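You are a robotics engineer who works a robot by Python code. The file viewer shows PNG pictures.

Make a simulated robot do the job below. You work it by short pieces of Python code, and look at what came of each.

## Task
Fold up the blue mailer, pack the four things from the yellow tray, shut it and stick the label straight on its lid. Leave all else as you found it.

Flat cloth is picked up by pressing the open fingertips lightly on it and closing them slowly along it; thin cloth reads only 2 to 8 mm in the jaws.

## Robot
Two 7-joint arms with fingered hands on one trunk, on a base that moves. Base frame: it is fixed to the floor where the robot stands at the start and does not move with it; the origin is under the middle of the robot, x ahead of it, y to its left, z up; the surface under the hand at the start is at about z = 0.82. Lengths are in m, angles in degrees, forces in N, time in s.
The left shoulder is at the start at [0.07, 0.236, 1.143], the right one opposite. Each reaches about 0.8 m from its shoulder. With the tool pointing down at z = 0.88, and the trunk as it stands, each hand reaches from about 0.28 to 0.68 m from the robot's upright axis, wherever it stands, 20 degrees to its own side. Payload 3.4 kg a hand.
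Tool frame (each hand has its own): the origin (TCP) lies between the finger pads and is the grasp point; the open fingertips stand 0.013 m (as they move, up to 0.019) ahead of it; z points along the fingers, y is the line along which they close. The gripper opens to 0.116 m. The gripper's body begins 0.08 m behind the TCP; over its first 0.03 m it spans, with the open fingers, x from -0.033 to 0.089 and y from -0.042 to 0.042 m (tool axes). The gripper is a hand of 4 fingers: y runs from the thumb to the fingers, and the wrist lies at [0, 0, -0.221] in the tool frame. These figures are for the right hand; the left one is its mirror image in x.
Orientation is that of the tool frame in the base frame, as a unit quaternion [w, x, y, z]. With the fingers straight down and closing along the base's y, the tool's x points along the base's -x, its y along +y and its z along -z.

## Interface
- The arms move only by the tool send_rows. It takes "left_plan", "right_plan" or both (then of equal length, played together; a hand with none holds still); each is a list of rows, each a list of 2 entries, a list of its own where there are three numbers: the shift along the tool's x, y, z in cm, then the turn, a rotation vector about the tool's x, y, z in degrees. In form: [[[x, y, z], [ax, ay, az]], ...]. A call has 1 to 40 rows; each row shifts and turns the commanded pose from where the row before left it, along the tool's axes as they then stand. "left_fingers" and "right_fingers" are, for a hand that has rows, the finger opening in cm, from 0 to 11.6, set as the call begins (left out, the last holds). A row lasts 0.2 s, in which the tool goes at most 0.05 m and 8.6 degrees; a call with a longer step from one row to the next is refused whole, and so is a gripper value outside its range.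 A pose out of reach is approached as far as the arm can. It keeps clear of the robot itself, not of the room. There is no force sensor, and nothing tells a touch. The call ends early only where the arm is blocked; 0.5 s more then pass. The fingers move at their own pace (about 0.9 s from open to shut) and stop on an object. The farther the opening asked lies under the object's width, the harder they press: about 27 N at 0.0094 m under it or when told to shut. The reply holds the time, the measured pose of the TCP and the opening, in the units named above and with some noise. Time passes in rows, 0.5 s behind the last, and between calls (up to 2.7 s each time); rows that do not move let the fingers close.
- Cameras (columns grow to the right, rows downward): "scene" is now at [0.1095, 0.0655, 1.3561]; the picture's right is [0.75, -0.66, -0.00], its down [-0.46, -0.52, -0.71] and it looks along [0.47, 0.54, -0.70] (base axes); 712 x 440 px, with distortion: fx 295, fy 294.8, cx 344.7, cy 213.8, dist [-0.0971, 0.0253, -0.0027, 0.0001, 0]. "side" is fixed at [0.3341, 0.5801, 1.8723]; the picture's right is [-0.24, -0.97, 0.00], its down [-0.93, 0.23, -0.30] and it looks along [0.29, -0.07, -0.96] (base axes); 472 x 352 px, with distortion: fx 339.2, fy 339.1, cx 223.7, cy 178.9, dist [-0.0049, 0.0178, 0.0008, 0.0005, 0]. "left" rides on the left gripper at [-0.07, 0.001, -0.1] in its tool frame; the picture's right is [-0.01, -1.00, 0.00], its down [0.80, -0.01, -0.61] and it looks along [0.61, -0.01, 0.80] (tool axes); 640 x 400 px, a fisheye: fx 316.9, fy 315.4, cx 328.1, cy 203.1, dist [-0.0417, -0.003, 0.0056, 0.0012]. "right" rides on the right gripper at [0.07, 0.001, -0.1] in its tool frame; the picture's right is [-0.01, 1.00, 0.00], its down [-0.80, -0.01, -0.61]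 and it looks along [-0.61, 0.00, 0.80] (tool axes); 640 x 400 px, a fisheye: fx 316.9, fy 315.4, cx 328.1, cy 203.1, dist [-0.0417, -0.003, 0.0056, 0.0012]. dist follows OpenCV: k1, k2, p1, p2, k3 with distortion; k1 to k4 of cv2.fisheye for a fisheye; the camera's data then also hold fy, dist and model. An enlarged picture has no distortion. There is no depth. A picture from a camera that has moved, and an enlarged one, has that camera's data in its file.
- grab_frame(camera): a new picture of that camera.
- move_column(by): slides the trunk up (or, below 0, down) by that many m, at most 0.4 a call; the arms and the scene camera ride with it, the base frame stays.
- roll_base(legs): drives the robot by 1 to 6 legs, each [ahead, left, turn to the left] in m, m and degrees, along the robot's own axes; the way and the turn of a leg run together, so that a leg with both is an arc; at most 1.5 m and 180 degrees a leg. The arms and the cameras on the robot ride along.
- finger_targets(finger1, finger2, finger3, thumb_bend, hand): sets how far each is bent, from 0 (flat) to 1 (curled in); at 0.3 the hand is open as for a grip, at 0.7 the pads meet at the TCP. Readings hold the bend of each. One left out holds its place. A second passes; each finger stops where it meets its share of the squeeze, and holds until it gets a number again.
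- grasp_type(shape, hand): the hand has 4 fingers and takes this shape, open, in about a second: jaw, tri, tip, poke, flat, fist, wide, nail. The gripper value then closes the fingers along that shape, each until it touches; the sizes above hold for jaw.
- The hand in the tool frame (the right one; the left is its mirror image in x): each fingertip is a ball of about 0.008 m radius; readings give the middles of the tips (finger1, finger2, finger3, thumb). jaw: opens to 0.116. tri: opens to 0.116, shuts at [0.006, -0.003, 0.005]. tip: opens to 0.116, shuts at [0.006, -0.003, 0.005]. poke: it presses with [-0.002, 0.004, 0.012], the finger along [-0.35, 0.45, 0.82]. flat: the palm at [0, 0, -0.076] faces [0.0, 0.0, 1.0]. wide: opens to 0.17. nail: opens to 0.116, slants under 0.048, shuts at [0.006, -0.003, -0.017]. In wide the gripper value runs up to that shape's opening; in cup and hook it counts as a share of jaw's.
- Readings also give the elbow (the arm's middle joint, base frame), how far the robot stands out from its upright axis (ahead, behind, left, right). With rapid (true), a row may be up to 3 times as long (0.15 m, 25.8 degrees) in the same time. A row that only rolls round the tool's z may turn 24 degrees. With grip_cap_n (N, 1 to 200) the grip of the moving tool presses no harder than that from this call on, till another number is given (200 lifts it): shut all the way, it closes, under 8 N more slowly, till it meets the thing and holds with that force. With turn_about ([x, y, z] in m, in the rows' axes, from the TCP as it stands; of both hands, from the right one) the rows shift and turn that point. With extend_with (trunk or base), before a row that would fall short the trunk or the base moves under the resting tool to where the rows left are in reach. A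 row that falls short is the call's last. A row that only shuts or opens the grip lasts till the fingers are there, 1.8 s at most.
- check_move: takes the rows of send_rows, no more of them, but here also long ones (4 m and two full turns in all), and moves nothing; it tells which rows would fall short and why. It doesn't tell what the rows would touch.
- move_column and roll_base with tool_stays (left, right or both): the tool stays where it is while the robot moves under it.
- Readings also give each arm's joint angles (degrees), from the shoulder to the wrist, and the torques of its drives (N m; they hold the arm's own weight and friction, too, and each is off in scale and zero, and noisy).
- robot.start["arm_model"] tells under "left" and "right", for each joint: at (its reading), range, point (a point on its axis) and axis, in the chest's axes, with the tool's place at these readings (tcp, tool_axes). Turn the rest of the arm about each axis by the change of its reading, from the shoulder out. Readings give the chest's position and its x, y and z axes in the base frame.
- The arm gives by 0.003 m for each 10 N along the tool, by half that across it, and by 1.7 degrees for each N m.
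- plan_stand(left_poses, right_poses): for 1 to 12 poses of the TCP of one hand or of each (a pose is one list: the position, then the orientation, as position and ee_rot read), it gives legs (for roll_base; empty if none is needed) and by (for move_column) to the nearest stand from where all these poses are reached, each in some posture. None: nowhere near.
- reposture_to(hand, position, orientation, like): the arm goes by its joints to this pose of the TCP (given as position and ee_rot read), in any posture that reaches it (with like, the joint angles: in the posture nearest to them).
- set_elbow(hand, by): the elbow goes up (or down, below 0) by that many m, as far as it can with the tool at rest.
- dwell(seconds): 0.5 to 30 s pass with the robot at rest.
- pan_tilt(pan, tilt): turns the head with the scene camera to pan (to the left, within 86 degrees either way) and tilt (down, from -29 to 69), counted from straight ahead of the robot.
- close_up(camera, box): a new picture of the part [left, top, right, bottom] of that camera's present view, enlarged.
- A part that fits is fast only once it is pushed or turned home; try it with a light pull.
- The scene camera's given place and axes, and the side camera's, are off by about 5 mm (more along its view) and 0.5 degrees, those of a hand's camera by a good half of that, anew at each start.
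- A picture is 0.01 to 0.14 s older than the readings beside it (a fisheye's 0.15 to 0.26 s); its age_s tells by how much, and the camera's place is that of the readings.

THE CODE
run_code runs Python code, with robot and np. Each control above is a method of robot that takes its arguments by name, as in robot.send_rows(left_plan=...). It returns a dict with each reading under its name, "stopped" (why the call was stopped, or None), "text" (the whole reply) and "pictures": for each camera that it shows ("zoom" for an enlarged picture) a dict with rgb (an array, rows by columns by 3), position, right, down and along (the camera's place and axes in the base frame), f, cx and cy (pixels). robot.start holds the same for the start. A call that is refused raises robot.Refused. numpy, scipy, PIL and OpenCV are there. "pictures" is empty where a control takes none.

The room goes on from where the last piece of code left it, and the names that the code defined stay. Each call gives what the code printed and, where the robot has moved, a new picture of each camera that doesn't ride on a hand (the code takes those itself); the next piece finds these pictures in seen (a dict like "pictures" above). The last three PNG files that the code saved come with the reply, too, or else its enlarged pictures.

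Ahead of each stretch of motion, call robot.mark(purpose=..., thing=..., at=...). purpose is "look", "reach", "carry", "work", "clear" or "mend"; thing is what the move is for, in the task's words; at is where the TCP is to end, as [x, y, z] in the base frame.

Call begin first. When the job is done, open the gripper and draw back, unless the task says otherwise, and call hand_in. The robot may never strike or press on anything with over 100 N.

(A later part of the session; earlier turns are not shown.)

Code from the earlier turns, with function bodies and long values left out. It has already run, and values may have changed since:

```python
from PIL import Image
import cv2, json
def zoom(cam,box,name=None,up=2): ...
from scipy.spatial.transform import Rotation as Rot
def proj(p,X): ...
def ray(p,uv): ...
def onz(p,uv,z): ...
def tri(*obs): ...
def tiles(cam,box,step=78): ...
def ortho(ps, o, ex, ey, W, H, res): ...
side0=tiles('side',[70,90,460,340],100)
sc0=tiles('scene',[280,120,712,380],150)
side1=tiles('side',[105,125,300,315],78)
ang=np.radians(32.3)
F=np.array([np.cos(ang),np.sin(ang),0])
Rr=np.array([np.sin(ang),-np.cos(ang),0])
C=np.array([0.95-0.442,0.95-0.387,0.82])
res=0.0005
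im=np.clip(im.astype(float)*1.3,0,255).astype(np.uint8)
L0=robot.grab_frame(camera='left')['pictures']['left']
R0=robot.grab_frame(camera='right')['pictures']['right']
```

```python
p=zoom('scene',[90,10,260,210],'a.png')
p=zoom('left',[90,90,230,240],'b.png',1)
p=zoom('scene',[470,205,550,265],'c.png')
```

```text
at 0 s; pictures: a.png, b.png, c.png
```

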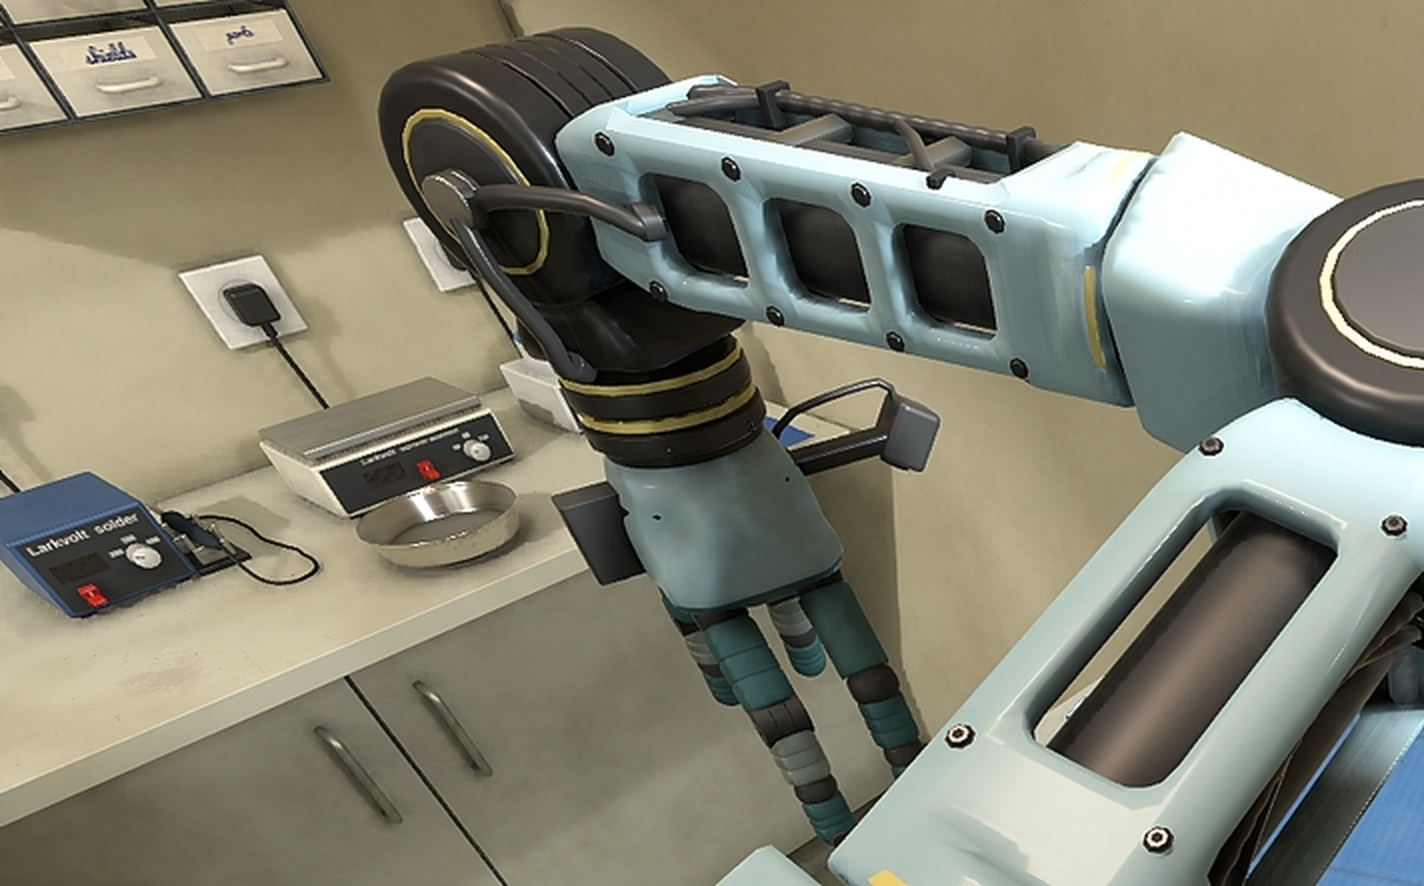

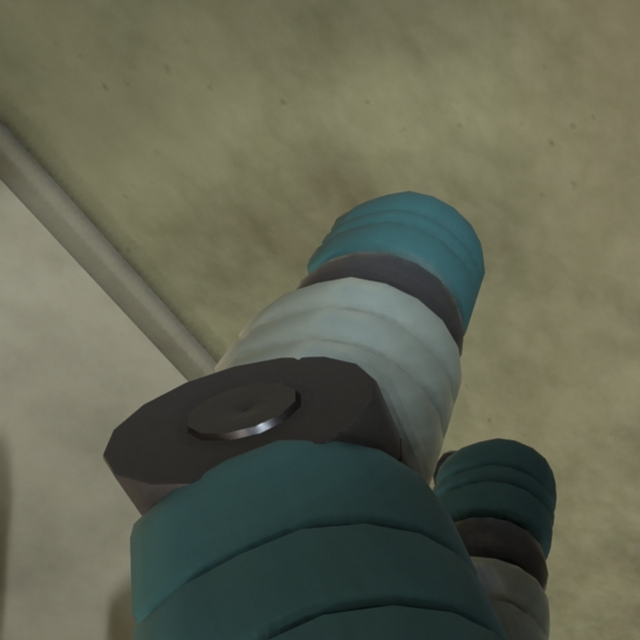

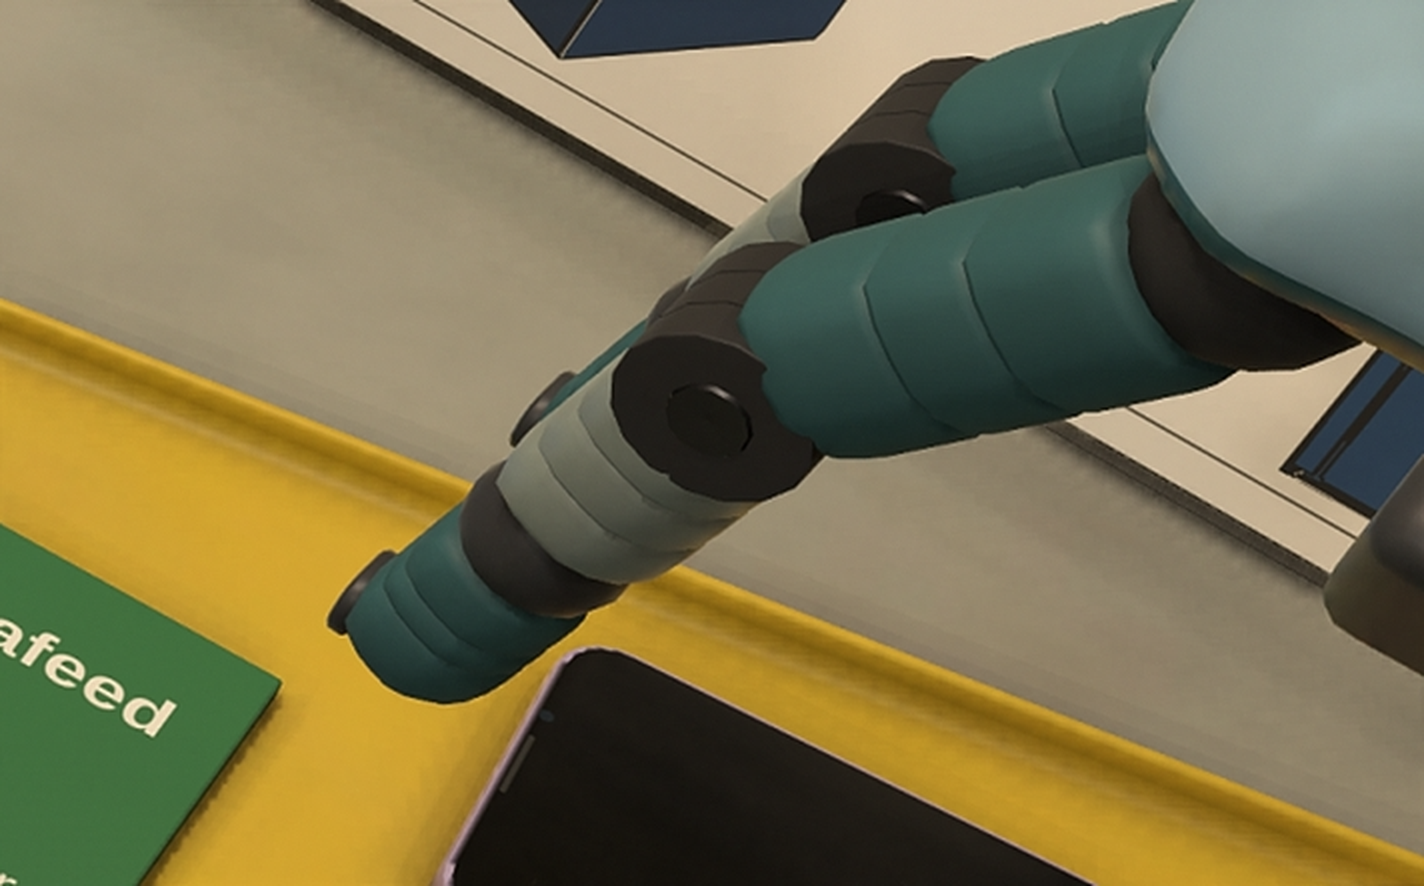

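```python
S0=robot.start['pictures']['side']; N0=robot.start['pictures']['scene']
def o2w(px,py,z=0.82): return np.array([0.95-py*0.001,0.95-px*0.001,z])
def triO(a,b):
    return tri((S0,proj(S0,o2w(*a))),(N0,proj(N0,o2w(*b))))
for n,a,b in [('inner tip far',(580,233),(570,235)),('inner tip near',(656,351),(647,353)),('ear',(618,452),(609,453)),('lidflap',(385,118),(377,120)),('notch',(468,561),(460,557)),
 ('green TL',(725,333),(711,331)),('green TR',(799,326),(783,324)),('green BR',(816,477),(800,474)),('green BL',(741,486),(727,482)),
 ('label TL',(1115,198),(1073,139)),('label TR',(1194,176),(1157,115)),('label BR',(1227,294),(1191,243)),('label BL',(1149,317),(1109,265)),('card BL',(627,161),(616,163))]:
    print(n,*triO(a,b))
for uv in [(0,203),(128,143),(0,135)]: print('counter',onz(N0,uv,0.9))
print('cab base',onz(N0,(75,283),0.0),onz(N0,(160,235),0.0))
print('base',[onz(L0,np.array(uv)/1.5,0.2) for uv in [(690,35),(820,65),(650,160),(700,225),(832,150)]])
print('brown',[onz(L0,np.array(uv)/1.5,0.0) for uv in [(822,45),(835,150)]])
print('bin',onz(N0,(424,345),0.0),onz(N0,(410,350),0.0))
```

```text
inner tip far [0.7113 0.3742 0.827 ] [0.0038897200577634313, 0.00388972005776337]
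inner tip near [0.5945 0.2983 0.8266] [0.0035342031661003644, 0.0035342031661003514]
ear [0.4943 0.3357 0.8277] [0.002996223025890232, 0.0029962230258899617]
lidflap [0.8267 0.5671 0.8252] [0.0032113112096585905, 0.0032113112096586066]
notch [0.3884 0.4829 0.829 ] [0.00012834790132396597, 0.00012834790132391279]
green TL [0.6104 0.2326 0.8333] [0.003962612818296393, 0.0039626128182963976]
green TR [0.6164 0.1612 0.8351] [0.004824623459734997, 0.004824623459734826]
green BR [0.4676 0.1448 0.8378] [0.004104570178051337, 0.004104570178051462]
green BL [0.4598 0.2167 0.8362] [0.002827609091007882, 0.0028276090910079902]
label TL [ 0.7177 -0.1025  0.8971] [0.006857433538415484, 0.006857433538415579]
label TR [ 0.7384 -0.1752  0.897 ] [0.006897289178831986, 0.0068972891788319345]
label BR [ 0.6297 -0.206   0.8958] [0.007472773167968721, 0.007472773167968753]
label BL [ 0.6075 -0.133   0.8983] [0.006817024676572003, 0.006817024676572076]
card BL [0.7823 0.3282 0.8276] [0.004295214419090989, 0.004295214419091142]
counter [-0.2134  1.0187  0.9   ]
counter [0.1159 1.1038 0.9   ]
counter [-0.2231  1.4931  0.9   ]
cab base [-0.4879  1.6892  0.    ] [0.0177 1.7353 0.    ]
base [array([0.2216, 0.1789, 0.2   ]), array([ 0.2311, -0.1708,  0.2   ]), array([-0.0698,  0.234 ,  0.2   ]), array([-0.2223,  0.0777,  0.2   ]), array([ 0.0262, -0.2681,  0.2   ])]
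brown [array([ 0.2877, -0.3261,  0.    ]), array([-0.0198, -0.4606,  0.    ])]
bin [0.7262 0.2149 0.    ] [0.6607 0.2437 0.    ]
at 0 s; pictures: none, as the robot has not moved
```

```python
robot.mark(purpose='reach',thing='blue mailer',at=[0.507,0.618,1.04])
r=robot.roll_base(legs=[[0.2345,0.274,33]])
print(r['text'])
r=robot.pan_tilt(pan=0,tilt=58)
last=r
```

```text
time_s: 2.8
left_position: [-0.012, 0.906, 1.038]
left_ee_rot: [-0.002, -0.281, 0.96, -0.001]
left_opening: 0.1159
left_shape: jaw
left_bend: [0.3, 0.3, 0.3, 0.3]
left_fingertips: [[-0.0195, 0.0665, 0.0057], [0.0188, 0.0664, 0.0049], [0.0185, -0.0658, 0.0045], [-0.0191, -0.0662, 0.0054]]
left_joint angles: [106.3, 8.9, 75.1, 111.4, -109.5, -95.2, -33.4]
left_joint torques: [8.77, -3.24, -5.82, -1.27, -0.17, -0.04, -0.17]
left_elbow: [0.2503, 0.7507, 1.2255]
right_position: [0.5063, 0.6113, 1.0404]
right_ee_rot: [0.0, -0.282, 0.959, -0.002]
right_opening: 0.116
right_shape: jaw
right_bend: [0.3, 0.3, 0.3, 0.3]
right_fingertips: [[0.0189, 0.0666, 0.005], [-0.0193, 0.0658, 0.0051], [-0.0189, -0.0658, 0.0047], [0.0189, -0.0658, 0.0051]]
right_joint angles: [86.3, -0.5, -62.5, 74.6, 78.1, -115.3, -18.6]
right_joint torques: [11.84, -0.62, 4.98, 0.54, 0.25, -0.03, 0.04]
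right_elbow: [0.5434, 0.3317, 1.1375]
trunk travel left (down, up): [-0.65, 0.29]
robot x, y, heading: [0.1422, 0.322, 32.7]
stands out: [0.507, 0.263, 0.651, 0.296]
chest position: [0.1451, 0.3271, 1.1441]
chest axes: [[0.8416, 0.5401, -0.003], [-0.5401, 0.8416, -0.0024], [0.0012, 0.0037, 1.0]]
head pan, tilt: [48.6, 44.2]
at 4 s; pictures: scene, side
```

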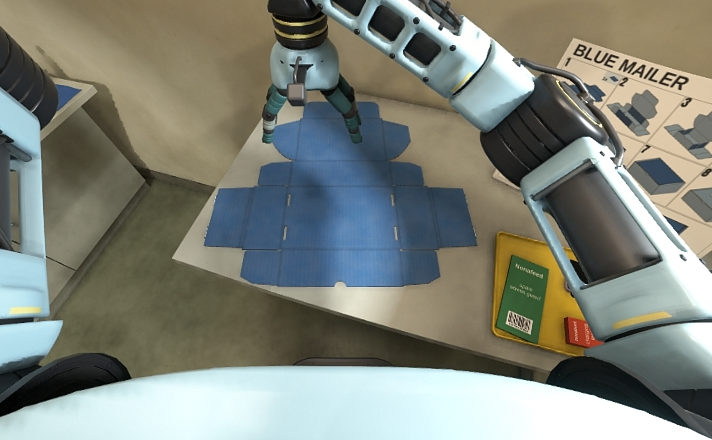

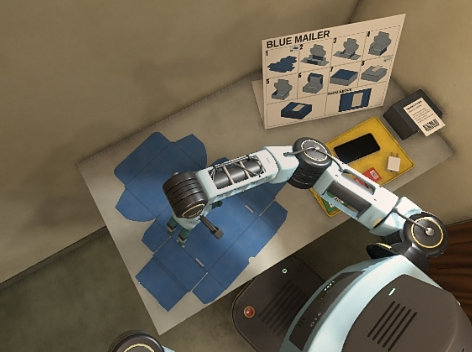

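```python
ang=np.radians(33.1)
F=np.array([np.cos(ang),np.sin(ang),0]); Rr=np.array([np.sin(ang),-np.cos(ang),0]); UP=np.array([0,0,1.])
C=np.array([0.507,0.563,0.827])
sc1=tiles('scene',[170,90,490,300],118)
R1=robot.grab_frame(camera='right')['pictures']['right']
def vw(ps,z=0.827,res=0.0005,W=1200,H=1150,top=0.4,g=1.2):
    c=C.copy();c[2]=z
    return np.clip(ortho(ps,c-Rr*W*res/2+F*top,Rr,-F,W,H,res).astype(float)*g,0,255).astype(np.uint8)
Image.fromarray(vw(sc1)).save('a.png')
Image.fromarray(vw([R1])).save('b.png')
Image.fromarray(vw(side1)).save('c.png')
print({k:v for k,v in sc1[0].items() if k!='rgb'})
```

```text
{'position': array([0.2472, 0.3915, 1.3375]), 'right': array([ 0.5412, -0.8409,  0.0015]), 'down': array([-0.7133, -0.4601, -0.5287]), 'along': array([ 0.4453,  0.285 , -0.8488]), 'f': 1666.9, 'cx': 1034.2, 'cy': 733.7, 'age_s': 0.034}
at 4 s; pictures: a.png, b.png, c.png
```

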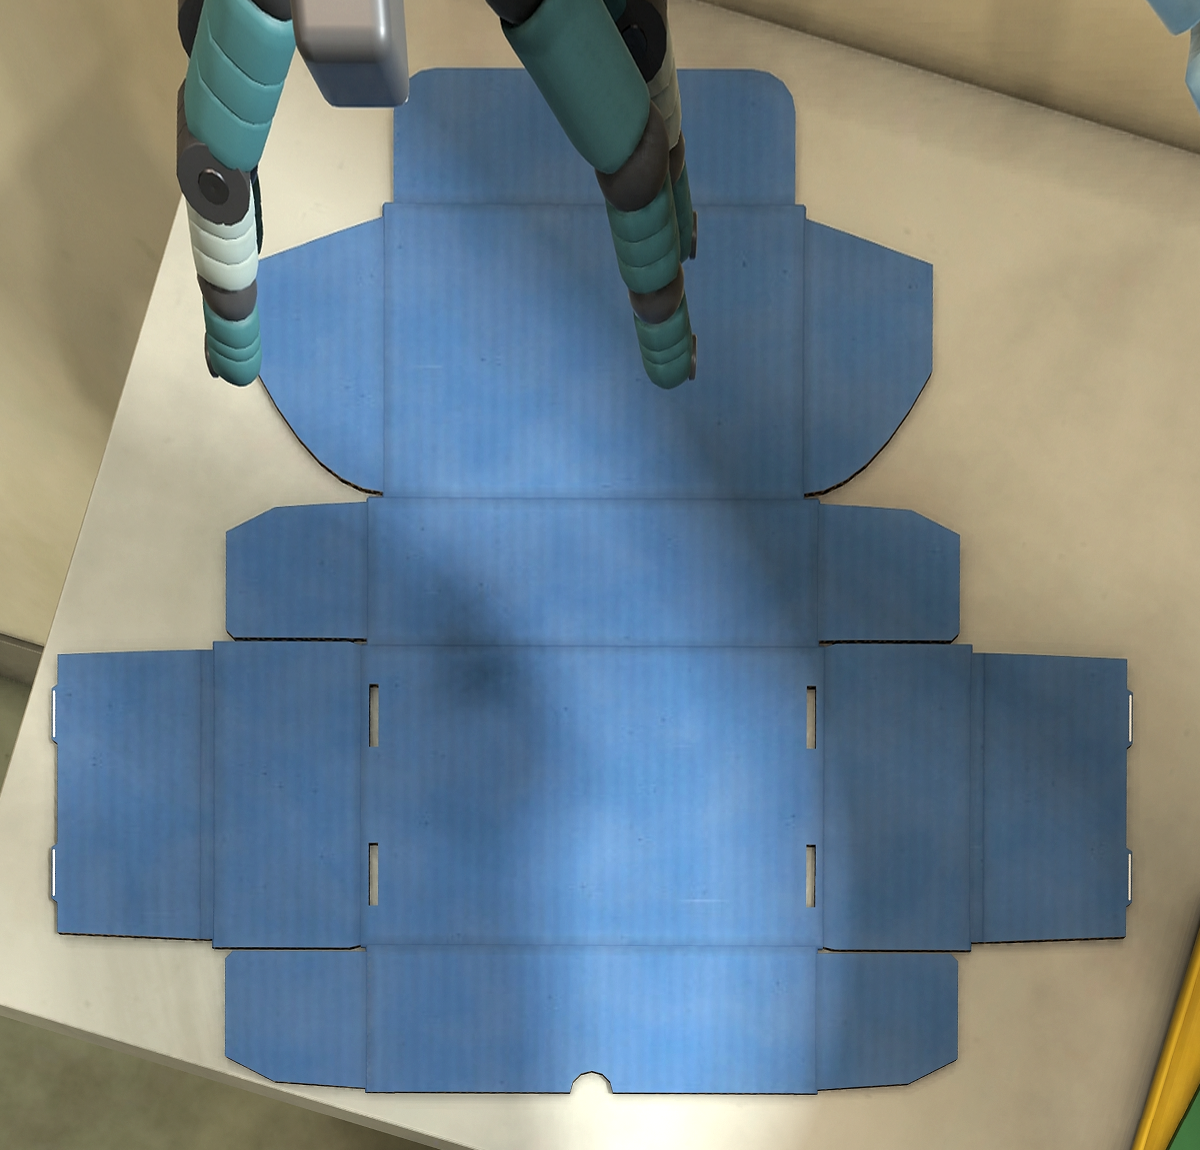

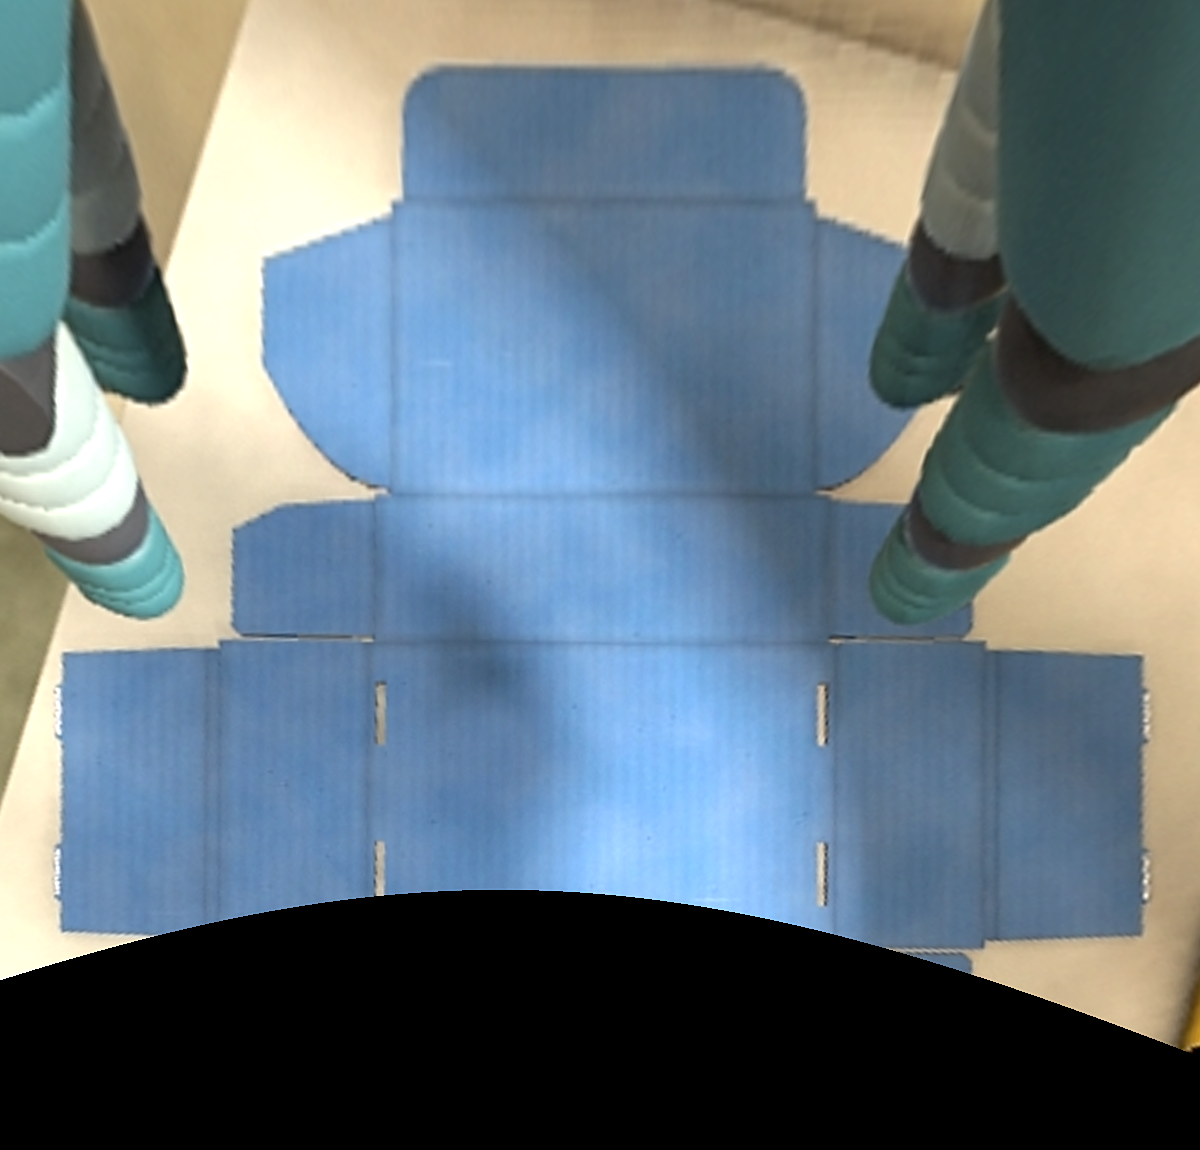

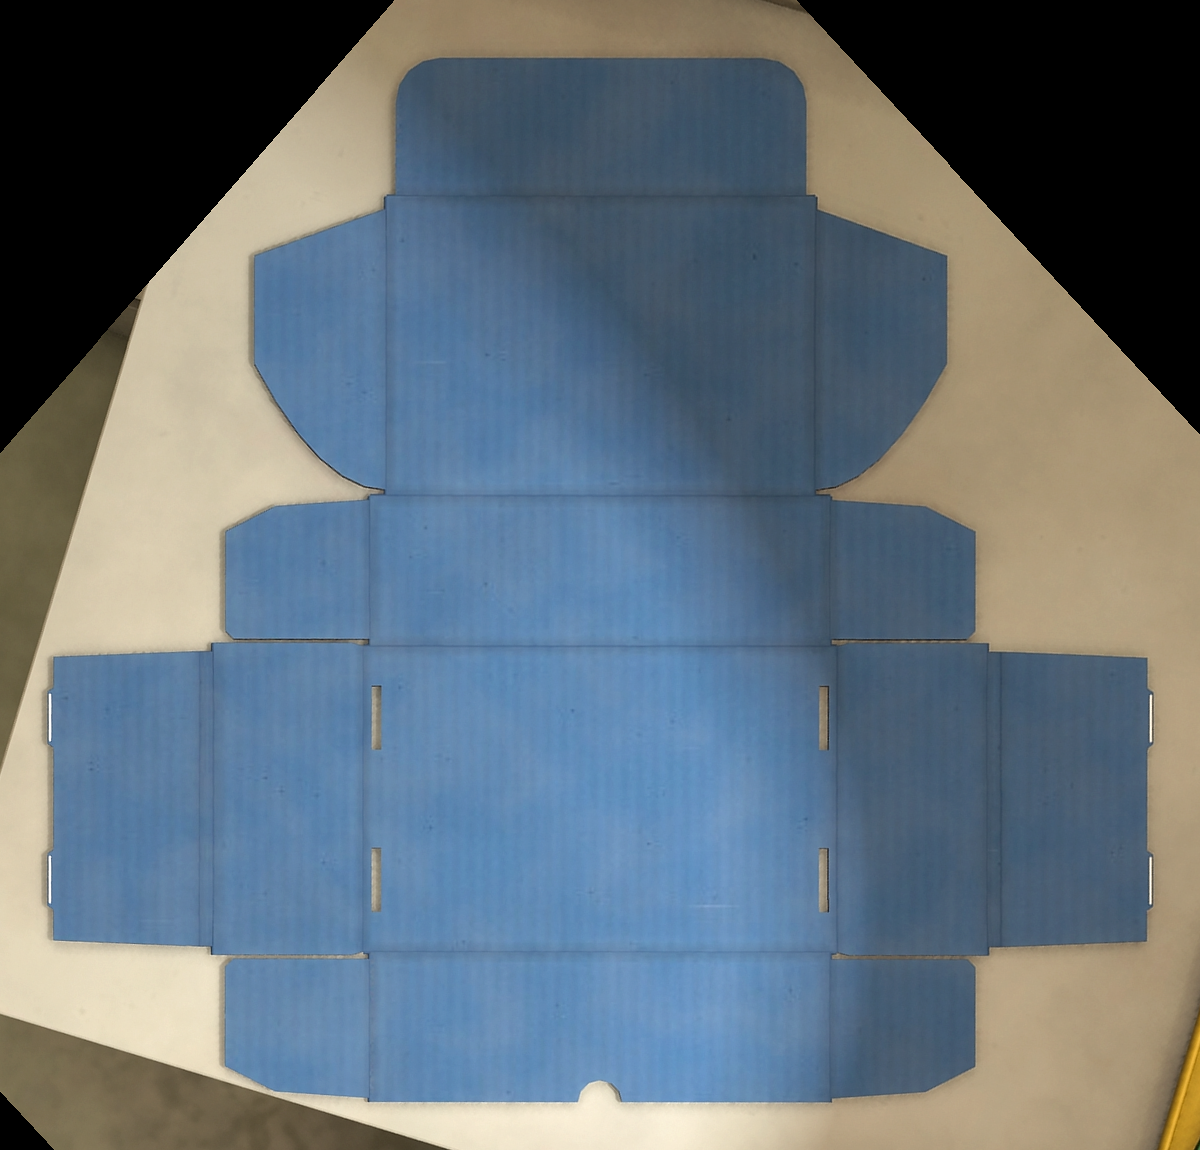

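```python
from scipy.optimize import least_squares
T=vw(side1,g=1.0)
kp=[(53,657),(53,940),(212,644),(212,954),(1147,658),(1147,941),(988,644),(988,954),(225,530),(275,506),(975,531),(926,507),(255,256),(947,256),(225,1066),(975,1066),(275,1090),(926,1090),(600,1082),(376,690),(376,748),(376,850),(376,910),(824,690),(824,748),(824,850),(824,910),(388,200),(813,200),(410,70),(792,70),(378,492),(822,492)]
def blue(im):
    im=im.astype(float); b=(im[...,2]-im[...,0])/(im.sum(-1)+30)
    return np.clip((b+0.05)/0.2,0,1).astype(np.float32)
def t2w(px,py,z=0.827): 
    c=C.copy(); c[2]=z
    return c+Rr*(px-600)*0.0005+F*(0.4-py*0.0005)
Tb=blue(T)
views={'sc1':('scene',sc1),'R1':('right',[R1]),'sc0':('scene',sc0),'R0':('right',[R0])}
obs=[]
for n,(cam,ps) in views.items():
    V=vw(ps,g=1.0); Vb=blue(V); cnt=0
    for (x,y) in kp:
        h=22;s=26
        if x-h-s<0 or y-h-s<0 or x+h+s>1200 or y+h+s>1150: continue
        t=Tb[y-h:y+h+1,x-h:x+h+1]; w=Vb[y-h-s:y+h+s+1,x-h-s:x+h+s+1]
        if (V[y-h-10:y+h+10,x-h-10:x+h+10].sum(-1)==0).any(): continue
        m=cv2.matchTemplate(w,t,cv2.TM_CCOEFF_NORMED); j,i=np.unravel_index(m.argmax(),m.shape)
        if m.max()<0.88 or min(i,j)==0 or max(i,j)==2*s: continue
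        dx=i-s+0.5*(m[j,i-1]-m[j,i+1])/(m[j,i-1]-2*m[j,i]+m[j,i+1]); dy=j-s+0.5*(m[j-1,i]-m[j+1,i])/(m[j-1,i]-2*m[j,i]+m[j+1,i])
        obs.append((n,cam,ps[0],(x,y),t2w(x+dx,y+dy))); cnt+=1
    print(n,cnt)
for (x,y) in kp: obs.append(('side','side',S0,(x,y),t2w(x,y)))
def camR(p): return np.stack([p['right'],p['down'],p['along']],1)
CE={c:np.zeros(6) for c in ['scene','side','right','left']}
def fix(p,cam,e=None):
    e=CE[cam] if e is None else e
    Rc=camR(p); R2=Rc@Rot.from_rotvec(e[3:]).as_matrix(); q=dict(p)
    q['position']=np.array(p['position'])+Rc@e[:3]; q['right'],q['down'],q['along']=R2[:,0],R2[:,1],R2[:,2]
    return q
def rayerr(p,cam,e,W,X):
    Rc=camR(p); d=Rc.T@(W-p['position']); d/=np.linalg.norm(d)
    q=fix(p,cam,e); x=camR(q).T@(X-q['position']); return np.cross(d,x)
cams=['scene','side','right']
sig={'scene':[.004,.004,.008,.007,.007,.007],'side':[.004,.004,.008,.007,.007,.007],'right':[.002,.002,.004,.004,.004,.004],'left':[.002,.002,.004,.004,.004,.004]}
def resid(a):
    E={c:a[6*i:6*i+6] for i,c in enumerate(cams)}; z=a[18]; pose={n:a[19+6*i:25+6*i] for i,n in enumerate(views)}
    P=a[43:].reshape(-1,2); out=[]
    for n,cam,p,k,W in obs:
        X=np.r_[P[kp.index(k)],z]
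        out.append(rayerr(p,cam,E[cam]+pose.get(n,0),W,X)/0.0005)
    for c in cams: out.append(E[c]/np.array(sig[c]))
    for n in views: out.append(pose[n]/np.array([.0007]*3+[.002]*3))
    return np.concatenate(out)
a0=np.r_[np.zeros(18),0.825,np.zeros(24),np.array([t2w(*k)[:2] for k in kp]).ravel()]
s=least_squares(resid,a0,loss='soft_l1',x_scale=0.001)
a=s.x; print(a[:18].reshape(3,6),a[18]); 
cov=np.linalg.inv(s.jac.T@s.jac); print('sd z',cov[18,18]**.5, 'rms',np.sqrt(np.mean(resid(a)**2)))
P=a[43:].reshape(-1,2)
for k,pp in zip(kp,P): print(k,np.round([(pp-C[:2])@Rr[:2]*1000,(pp-C[:2])@F[:2]*1000],1),end='; ')
for i,c in enumerate(cams): CE[c]=a[6*i:6*i+6].copy()
```

```text
sc1 20
R1 20
sc0 8
R0 11
[[ 0.0044 -0.0011 -0.0072 -0.0025  0.     -0.0026]
 [-0.0017 -0.0017  0.0085 -0.001  -0.      0.0002]
 [-0.0001 -0.0012 -0.0012 -0.0033  0.0028  0.0003]] 0.8236593028845387
sd z 0.0030741053673711692 rms 1.7426463537002221
(53, 657) [-271.9   74.1]; (53, 940) [-271.8  -66.8]; (212, 644) [-192.6   80.4]; (212, 954) [-192.6  -73.8]; (1147, 658) [272.8  73.4]; (1147, 941) [272.9 -67.2]; (988, 644) [193.9  80.4]; (988, 954) [193.7 -73.9]; (225, 530) [-186.1  137.4]; (275, 506) [-161.1  149.4]; (975, 531) [187.2 136.8]; (926, 507) [162.6 148.8]; (255, 256) [-170.8  273.8]; (947, 256) [173.1 273.5]; (225, 1066) [-186.2 -129.6]; (975, 1066) [ 187.5 -130.4]; (275, 1090) [-161.2 -141.5]; (926, 1090) [ 163.1 -141.4]; (600, 1082) [   0.6 -137.6]; (376, 690) [-111.1   57.5]; (376, 748) [-111.    28.8]; (376, 850) [-111.1  -22. ]; (376, 910) [-110.9  -51.8]; (824, 690) [112.1  57.2]; (824, 748) [112.3  28.9]; (824, 850) [112.  -22.3]; (824, 910) [112.2 -51.8]; (388, 200) [-104.7  301.6]; (813, 200) [106.6 301.4]; (410, 70) [-93.9 366.1]; (792, 70) [ 96.1 366.1]; (378, 492) [-109.4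  156.2]; (822, 492) [111.1 156.2];
at 4 s; pictures: none, as the robot has not moved
```

```python
from scipy.spatial.transform import Slerp
ZT=0.822
O=np.array([*(C[:2]+Rr[:2]*0.0006+F[:2]*0.0032),ZT]); MR=np.stack([Rr,F,UP],1)
def W_(p): return O+MR@(np.array(p,float)/1000)
def M_(X): return MR.T@(np.array(X)-O)*1000
def q2R(q): return Rot.from_quat([q[1],q[2],q[3],q[0]]).as_matrix()
def R2q(R): q=Rot.from_matrix(R).as_quat(); return [q[3],q[0],q[1],q[2]]
def rot(ax,deg):
    ax={'u':[1,0,0],'v':[0,1,0],'w':[0,0,1]}.get(ax,ax) if isinstance(ax,str) else ax
    ax=np.array(ax,float); return Rot.from_rotvec(ax/np.linalg.norm(ax)*np.radians(deg)).as_matrix()
def down(yaw):   # tool down, tool y at angle yaw from +u (mailer frame)
    y=np.array([np.cos(np.radians(yaw)),np.sin(np.radians(yaw)),0]); z=np.array([0,0,-1.]); return np.stack([np.cross(y,z),y,z],1)
def meas(h,r=None):
    r=r or last; return M_(r[h+'_position']),MR.T@q2R(r[h+'_ee_rot'])
cmd={h:meas(h) for h in('left','right')}
def sync(h): cmd[h]=meas(h)
def seg(a,b,n,ease=False):
    s=Slerp([0,1],Rot.from_matrix([a[1],b[1]])); out=[]
    for i in range(1,n+1):
        t=i/n
        if ease: t=0.5*t+0.5*(3*t*t-2*t**3)
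        out.append((np.array(a[0],float)*(1-t)+np.array(b[0],float)*t,s(t).as_matrix()))
    return out
def angd(A,B): return np.degrees(Rot.from_matrix(A.T@B).magnitude())
def path(h,wps,step=35,astep=7.5,start=None):
    a=start or cmd[h]; out=[]
    for w in wps:
        b=(np.array(w[0],float),a[1] if w[1] is None else w[1]); st=w[2] if len(w)>2 else step
        n=max(1,int(np.ceil(max(np.linalg.norm(b[0]-a[0])/st,angd(a[1],b[1])/astep)-1e-6)))
        out+=seg(a,b,n); a=b
    return out
def smooth(start,P,it=2):
    P=[start]+list(P)
    for _ in range(it):
        Q=[P[0]]
        for i in range(1,len(P)-1):
            Q.append((0.25*P[i-1][0]+0.5*P[i][0]+0.25*P[i+1][0],Rot.from_matrix([P[i-1][1],P[i][1],P[i+1][1]]).mean([.25,.5,.25]).as_matrix()))
        P=Q+[P[-1]]
    return P[1:]
def rows(a,P):
    out=[]
    for b in P:
        d=a[1].T@(b[0]-a[0])/10; rv=np.degrees(Rot.from_matrix(a[1].T@b[1]).as_rotvec())
        out.append([[round(float(x),4) for x in d],[round(float(x),4) for x in rv]]); a=b
    return out
def stretch(start,P,n):
    if len(P)==n: return P
    A=[start]+list(P); s=Slerp(np.arange(len(A)),Rot.from_matrix([a[1] for a in A])); X=np.array([a[0] for a in A])
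    return [(np.array([np.interp(t,np.arange(len(A)),X[:,k]) for k in range(3)]),s(t).as_matrix()) for t in np.linspace(0,len(P),n+1)[1:]]
def pair(L,R):
    n=max(len(L or []),len(R or []))
    return (stretch(cmd['left'],L,n) if L else None),(stretch(cmd['right'],R,n) if R else None)
def chk(L=None,R=None):
    L,R=pair(L,R); k={}
    if L:k['left_plan']=rows(cmd['left'],L)
    if R:k['right_plan']=rows(cmd['right'],R)
    try: print(len(L or R),'rows:',robot.check_move(**k)['text'])
    except robot.Refused as e: print('refused',e)
log=[]
def show(r=None,hs=('left','right')):
    r=r or last
    for h in hs:
        p,R=meas(h,r)
        print(h,'at',np.round(p,1),'err',np.round(p-cmd[h][0],1),'ang %.1f'%angd(R,cmd[h][1]),'open %.1f'%(r[h+'_opening']*1000),'q',r[h+'_joint angles'],'tq',r[h+'_joint torques'])
known=('time_s','left_','right_','trunk travel','robot x','stands out','chest','head pan')
def extra(r):
    for l in r['text'].split('\n'):
        if not l.startswith(known): print('  >>',l)
def go(L=None,R=None,lf=None,rf=None,quiet=False,**kw):
    global last
    L,R=pair(L,R); n=len(L or R)
    for i in range(0,n,40):
        k=dict(kw)
        if L:
            k['left_plan']=rows(cmd['left'],L[i:i+40])
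            if lf is not None and i==0:k['left_fingers']=lf/10
        if R:
            k['right_plan']=rows(cmd['right'],R[i:i+40])
            if rf is not None and i==0:k['right_fingers']=rf/10
        r=robot.send_rows(**k); last=r; log.append(r)
        if L:cmd['left']=L[i:i+40][-1]
        if R:cmd['right']=R[i:i+40][-1]
        extra(r)
        if r['stopped']:
            print('STOPPED',r['stopped']); show(); raise RuntimeError('stopped')
    if not quiet: show()
    return r
def mark(purpose,thing,p): robot.mark(purpose=purpose,thing=thing,at=[float(round(x,4)) for x in W_(p)])
print(cmd)
print('robot in M',M_([0.1422,0.322,0.82]))
Lh=rot('u',-15)@down(180)
print(Lh[:,2])
Lp=smooth(cmd['left'],path('left',[([-250,0,170],rot('u',-8)@down(180)),([-45,25,60],Lh)]))
for yaw in (90,270):
    Rp=smooth(cmd['right'],path('right',[([70,-140,60],down(yaw))]))
    chk(Lp,Rp)
```

```text
{'left': (array([-570.3629, -250.9578,  217.4   ]), array([[-0.0082, -1.    , -0.0012],
       [-1.    ,  0.0082, -0.0038],
       [ 0.0038,  0.0011, -1.    ]])), 'right': (array([-41.0798,  22.2335, 217.8   ]), array([[-0.0082, -1.    ,  0.0038],
       [-1.    ,  0.0082, -0.0012],
       [ 0.0011, -0.0038, -1.    ]]))}
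robot in M [   2.0722 -440.4104   -2.    ]
[ 0.     -0.2588 -0.9659]
19 rows: left hand would fall short: row 9, 10, 11, 12, 13, 14, 15, 16, 17, 18, 19 (row 9: the arm would meet the robot's body; short by 0.021 m and 0.0 degrees; the last pose is in reach with the trunk moved by 0.1 m; with extend_with the robot looks for a place from which the rows are in reach)
left fingertips at the last pose, as now bent (base frame): [[0.484, 0.678, 0.874], [0.453, 0.658, 0.884], [0.525, 0.547, 0.884], [0.556, 0.567, 0.874]]
right fingertips at the last pose, as now bent (base frame): [[0.476, 0.48, 0.878], [0.496, 0.448, 0.878], [0.386, 0.375, 0.878], [0.365, 0.407, 0.878]]
19 rows: left hand would fall short: row 9, 10, 11, 12, 13, 14, 15, 16, 17, 18, 19 (row 9: the arm would meet the robot's body; short by 0.021 m and 0.0 degrees; the last pose is in reach with the trunk moved by 0.1 m; with extend_with the robot looks for a place from which the rows are in reach)
left fingertips at the last pose, as now bent (base frame): [[0.484, 0.678, 0.874], [0.453, 0.658, 0.884], [0.525, 0.547, 0.884], [0.556, 0.567, 0.874]]
right fingertips at the last pose, as now bent (base frame): [[0.386, 0.376, 0.878], [0.365, 0.408, 0.878], [0.476, 0.48, 0.878], [0.496, 0.448, 0.878]]
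at 4 s; pictures: scene, side
```

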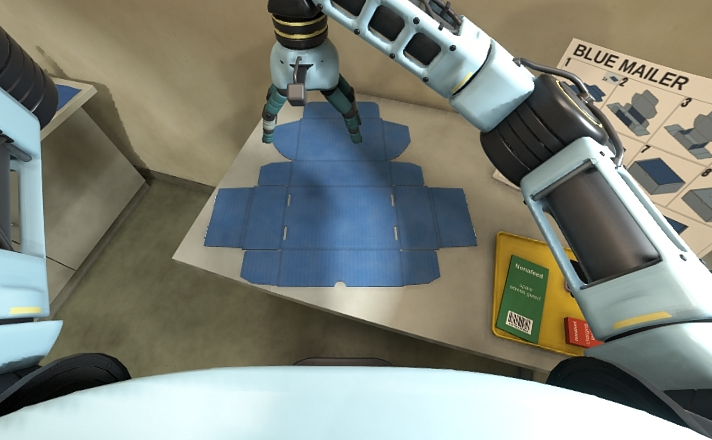

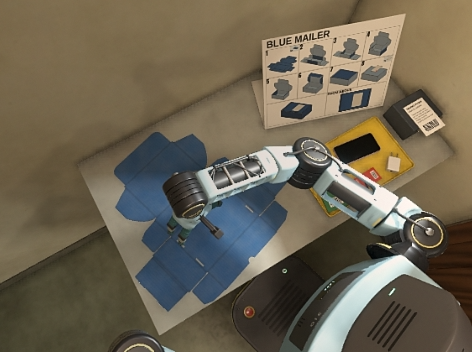

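```python
AM=robot.start['arm_model']
def chest(r=None):
    r=r or last
    return np.array(r['chest position']),np.array(r['chest axes']).T
def fk(h,q,ch=None):
    m=AM[h]; Rt=np.eye(3); t=np.zeros(3); pts=[]
    for i in range(7):
        p=np.array(m['point'][i]); ax=np.array(m['axis'][i]); pts.append(Rt@p+t)
        Ri=Rot.from_rotvec(ax/np.linalg.norm(ax)*np.radians(q[i]-m['at'][i])).as_matrix()
        t=Rt@(p-Ri@p)+t; Rt=Rt@Ri
    cp,cR=ch or chest()
    tcp=cp+cR@(Rt@np.array(m['tcp'])+t); Rw=cR@Rt@np.array(m['tool_axes']).T
    return M_(tcp),MR.T@Rw,np.array([M_(cp+cR@x) for x in pts])
for h in('left','right'):
    p,R,pts=fk(h,last[h+'_joint angles']); print(p,meas(h)[0],angd(R,meas(h)[1])); print(np.round(pts))
def ik(h,p,R,q0=(50,30,-50,80,60,-80,0),ch=None,wq=0.02):
    lim=np.array(AM[h]['range']); q0=np.clip(np.array(q0,float),lim[:,0]+1,lim[:,1]-1)
    def f(q):
        a,b,_=fk(h,q,ch); return np.r_[a-np.array(p),3*np.degrees(Rot.from_matrix(R.T@b).as_rotvec()),wq*(q-q0)*np.array([1,1,1,.3,.3,.5,.1])]
    s=least_squares(f,q0,bounds=(lim[:,0],lim[:,1])); e=np.linalg.norm(f(s.x)[:6])
    return np.round(s.x,1),round(e,1),np.round(fk(h,s.x,ch)[2][3])
print(ik('left',[-45,25,60],Lh)); print(ik('left',[-45,25,60],rot('u',-15)@down(0)))
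print(ik('left',[-45,25,60],Lh,q0=last['left_joint angles']))
for yaw in(90,270): print(ik('right',[70,-140,60],down(yaw),q0=last['right_joint angles']))
```

```text
[-567.9892 -255.0758  218.3132] [-570.3629 -250.9578  217.4   ] 0.32854406443888895
[[-166. -368.  321.]
 [-233. -368.  321.]
 [-245. -290.  344.]
 [-301. -114.  403.]
 [-396. -143.  421.]
 [-568. -255.  440.]
 [-568. -255.  385.]]
[-39.2212  19.0471 219.3388] [-41.0798  22.2335 217.8   ] 0.24795428067190686
[[ 173. -371.  321.]
 [ 239. -371.  321.]
 [ 239. -289.  316.]
 [ 214.  -97.  316.]
 [ 137.  -41.  353.]
 [ -39.   19.  441.]
 [ -39.   19.  386.]]
(array([  61.6,   11.6,  -56.9,   76.2,   68.1, -115. ,  146.2]), np.float64(0.0), array([-262., -120.,  205.]))
(array([  61.6,   11.6,  -56.9,   76.2,   68.1, -115. ,  -33.8]), np.float64(0.0), array([-262., -120.,  205.]))
(array([  83. ,  -23. ,  125.8,    2. , -122.9, -110.4,  111.9]), np.float64(55.2), array([-145., -111.,  273.]))
(array([  65.1,   33.6,  -77.2,  131.8,   73.4, -102.3,   93.6]), np.float64(0.0), array([ 369., -149.,  225.]))
(array([  65.4,   33.7,  -77.5,  131.8,   73.5, -102.1,  -86.4]), np.float64(0.0), array([ 370., -148.,  226.]))
at 4 s; pictures: none, as the robot has not moved
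```

```python
mark('reach','blue mailer, front wall',[70,-140,60])
last=robot.move_column(by=0.10); extra(last); sync('left'); sync('right')
Rp=smooth(cmd['right'],path('right',[([70,-140,60],down(270))],step=30))
chk(None,Rp)
go(None,Rp)
last=robot.grasp_type(shape='nail',hand='right'); extra(last)
print(last['right_fingertips'],last['right_opening'],last['right_bend'])
print(ik('left',[-45,25,80],rot('u',-15)@down(0)))
R2=robot.grab_frame(camera='right')['pictures']['right']
Image.fromarray(R2['rgb']).resize((1280,800),Image.LANCZOS).save('a.png')
```

```text
13 rows: every row is in reach
right fingertips at the last pose, as now bent (base frame): [[0.386, 0.376, 0.878], [0.365, 0.408, 0.878], [0.475, 0.48, 0.878], [0.496, 0.448, 0.878]]
  >> right joints allow a turn about the tool's z of: [280.0, -90.0]
left at [-570.4 -251.4  316.7] err [ 0.2 -0.2  0.5] ang 0.2 open 115.9 q [106.2, 8.9, 75.4, 111.4, -109.3, -94.9, -33.3] tq [7.44, -2.75, -5.48, -1.57, -0.14, 0.0, -0.14]
right at [  71.2 -141.4   60.7] err [ 1.2 -1.4  0.7] ang 0.4 open 116.0 q [70.3, 34.5, -100.9, 125.7, 63.8, -82.1, -86.0] tq [7.74, -0.38, 4.5, 1.65, 0.14, 0.03, -0.04]
[[0.0189, 0.0666, 0.005], [-0.0193, 0.0658, 0.0051], [-0.0189, -0.0658, 0.0047], [0.0189, -0.0658, 0.0051]] 0.116 [0.3, 0.3, 0.3, 0.3]
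(array([  54.1,   10.3,  -58.4,   70.7,   60.3, -107. ,  -39.5]), np.float64(0.0), array([-256., -137.,  275.]))
at 11 s; pictures: scene, side, a.png
```

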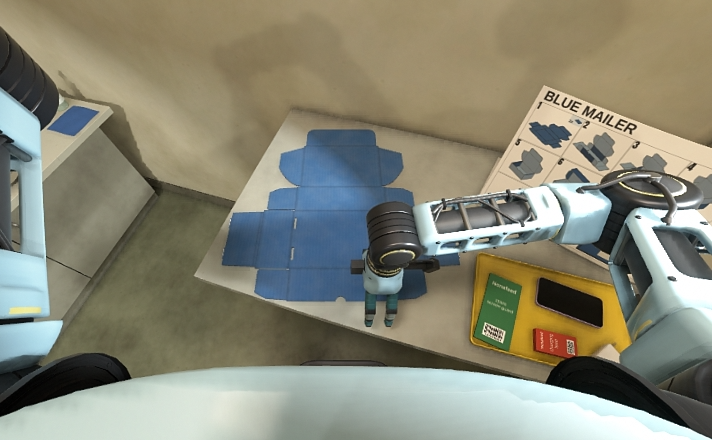

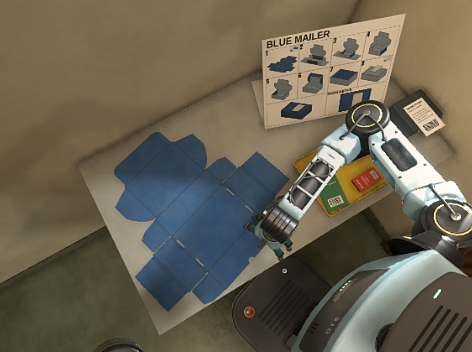

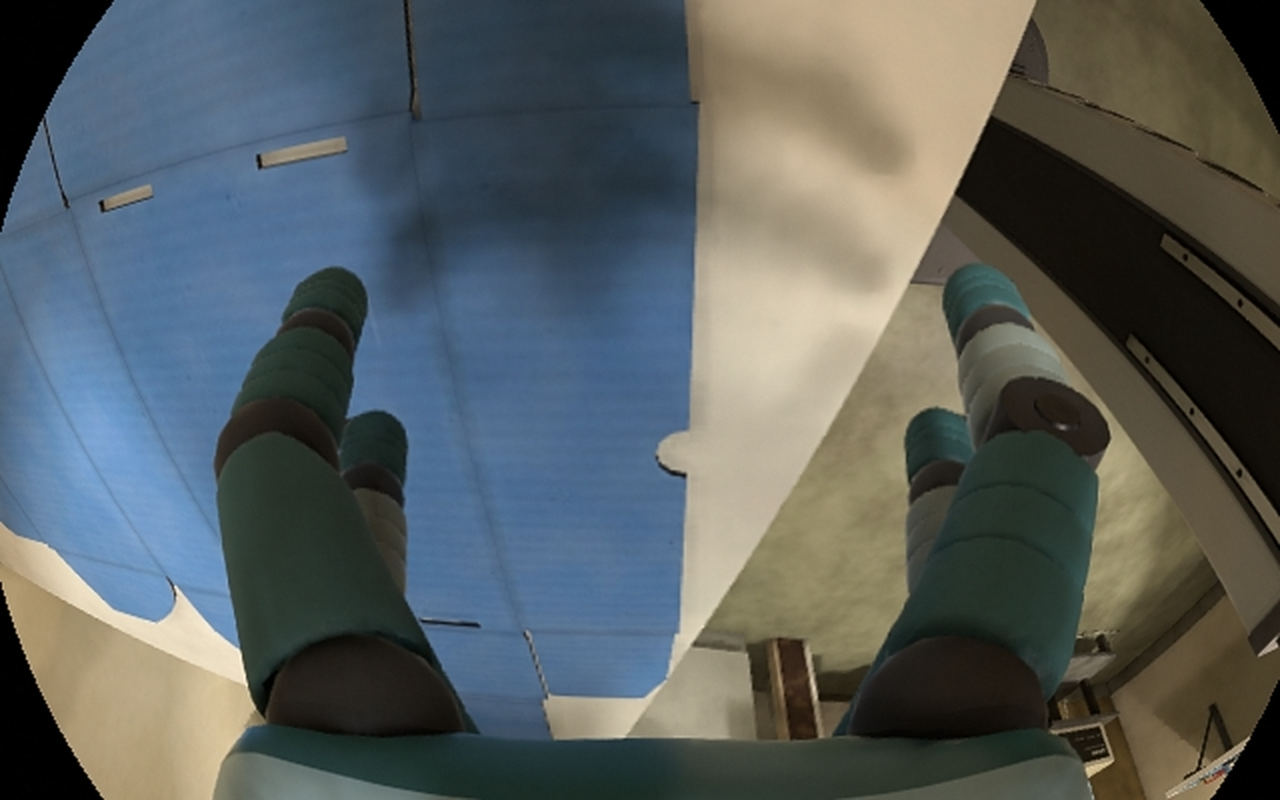

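```python
Lh=rot('u',-15)@down(0)
mark('reach','blue mailer, hold its floor down',[-40,25,80])
def repost(h,p,R,like):
    global last
    last=robot.reposture_to(hand=h,position=[float(x) for x in W_(p)],orientation=[float(x) for x in R2q(MR@R)],like=[float(x) for x in like]); extra(last)
    cmd[h]=(np.array(p,float),R); print(last['stopped']); show()
repost('left',[-40,25,80],Lh,[60,20,-75,72,62,-95,-40])
mark('reach','blue mailer, front wall',[70,-143,25])
go(path('left',[([-40,25,30],None)],step=12),path('right',[([70,-143,25],None)],step=8),rf=40)
print(last['right_fingertips'],last['right_opening'],last['right_bend'])
R3=robot.grab_frame(camera='right')['pictures']['right']
L3=robot.grab_frame(camera='left')['pictures']['left']
Image.fromarray(np.vstack([L3['rgb'],R3['rgb']])).resize((960,1200),Image.LANCZOS).save('a.png')
```

```text
None
left at [-38.1  25.4  78.9] err [ 1.9  0.4 -1.1] ang 0.3 open 116.0 q [59.6, 12.6, -67.7, 71.3, 69.2, -102.0, -36.5] tq [12.61, -1.52, 5.73, 3.06, 0.08, -0.17, -0.08]
right at [  71.5 -141.8   60.5] err [ 1.5 -1.8  0.5] ang 0.5 open 116.0 q [70.4, 34.4, -101.0, 125.9, 63.8, -82.2, -85.7] tq [8.39, -0.66, 4.74, 1.07, 0.2, -0.05, 0.01]
  >> left joints allow a turn about the tool's z of: [130.0, -230.0]
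  >> right joints allow a turn about the tool's z of: [330.0, -100.0]
left at [-40.4  24.3  29.9] err [-0.4 -0.7 -0.1] ang 0.3 open 116.0 q [56.3, 10.7, -69.8, 64.9, 66.1, -96.2, -40.3] tq [12.98, -1.82, 5.09, 2.83, 0.06, -0.15, -0.07]
right at [  71.4 -144.3   27.1] err [ 1.4 -1.3  2.1] ang 0.3 open 38.9 q [67.0, 33.3, -104.2, 122.4, 58.6, -79.0, -85.9] tq [8.69, -1.29, 4.6, 1.69, 0.26, -0.05, 0.05]
[[0.0195, 0.0256, -0.0159], [-0.0189, 0.0262, -0.0163], [-0.0188, -0.026, -0.0157], [0.0189, -0.0264, -0.0158]] 0.0389 [0.6, 0.6, 0.6, 0.48]
at 18 s; pictures: scene, side, a.png
```

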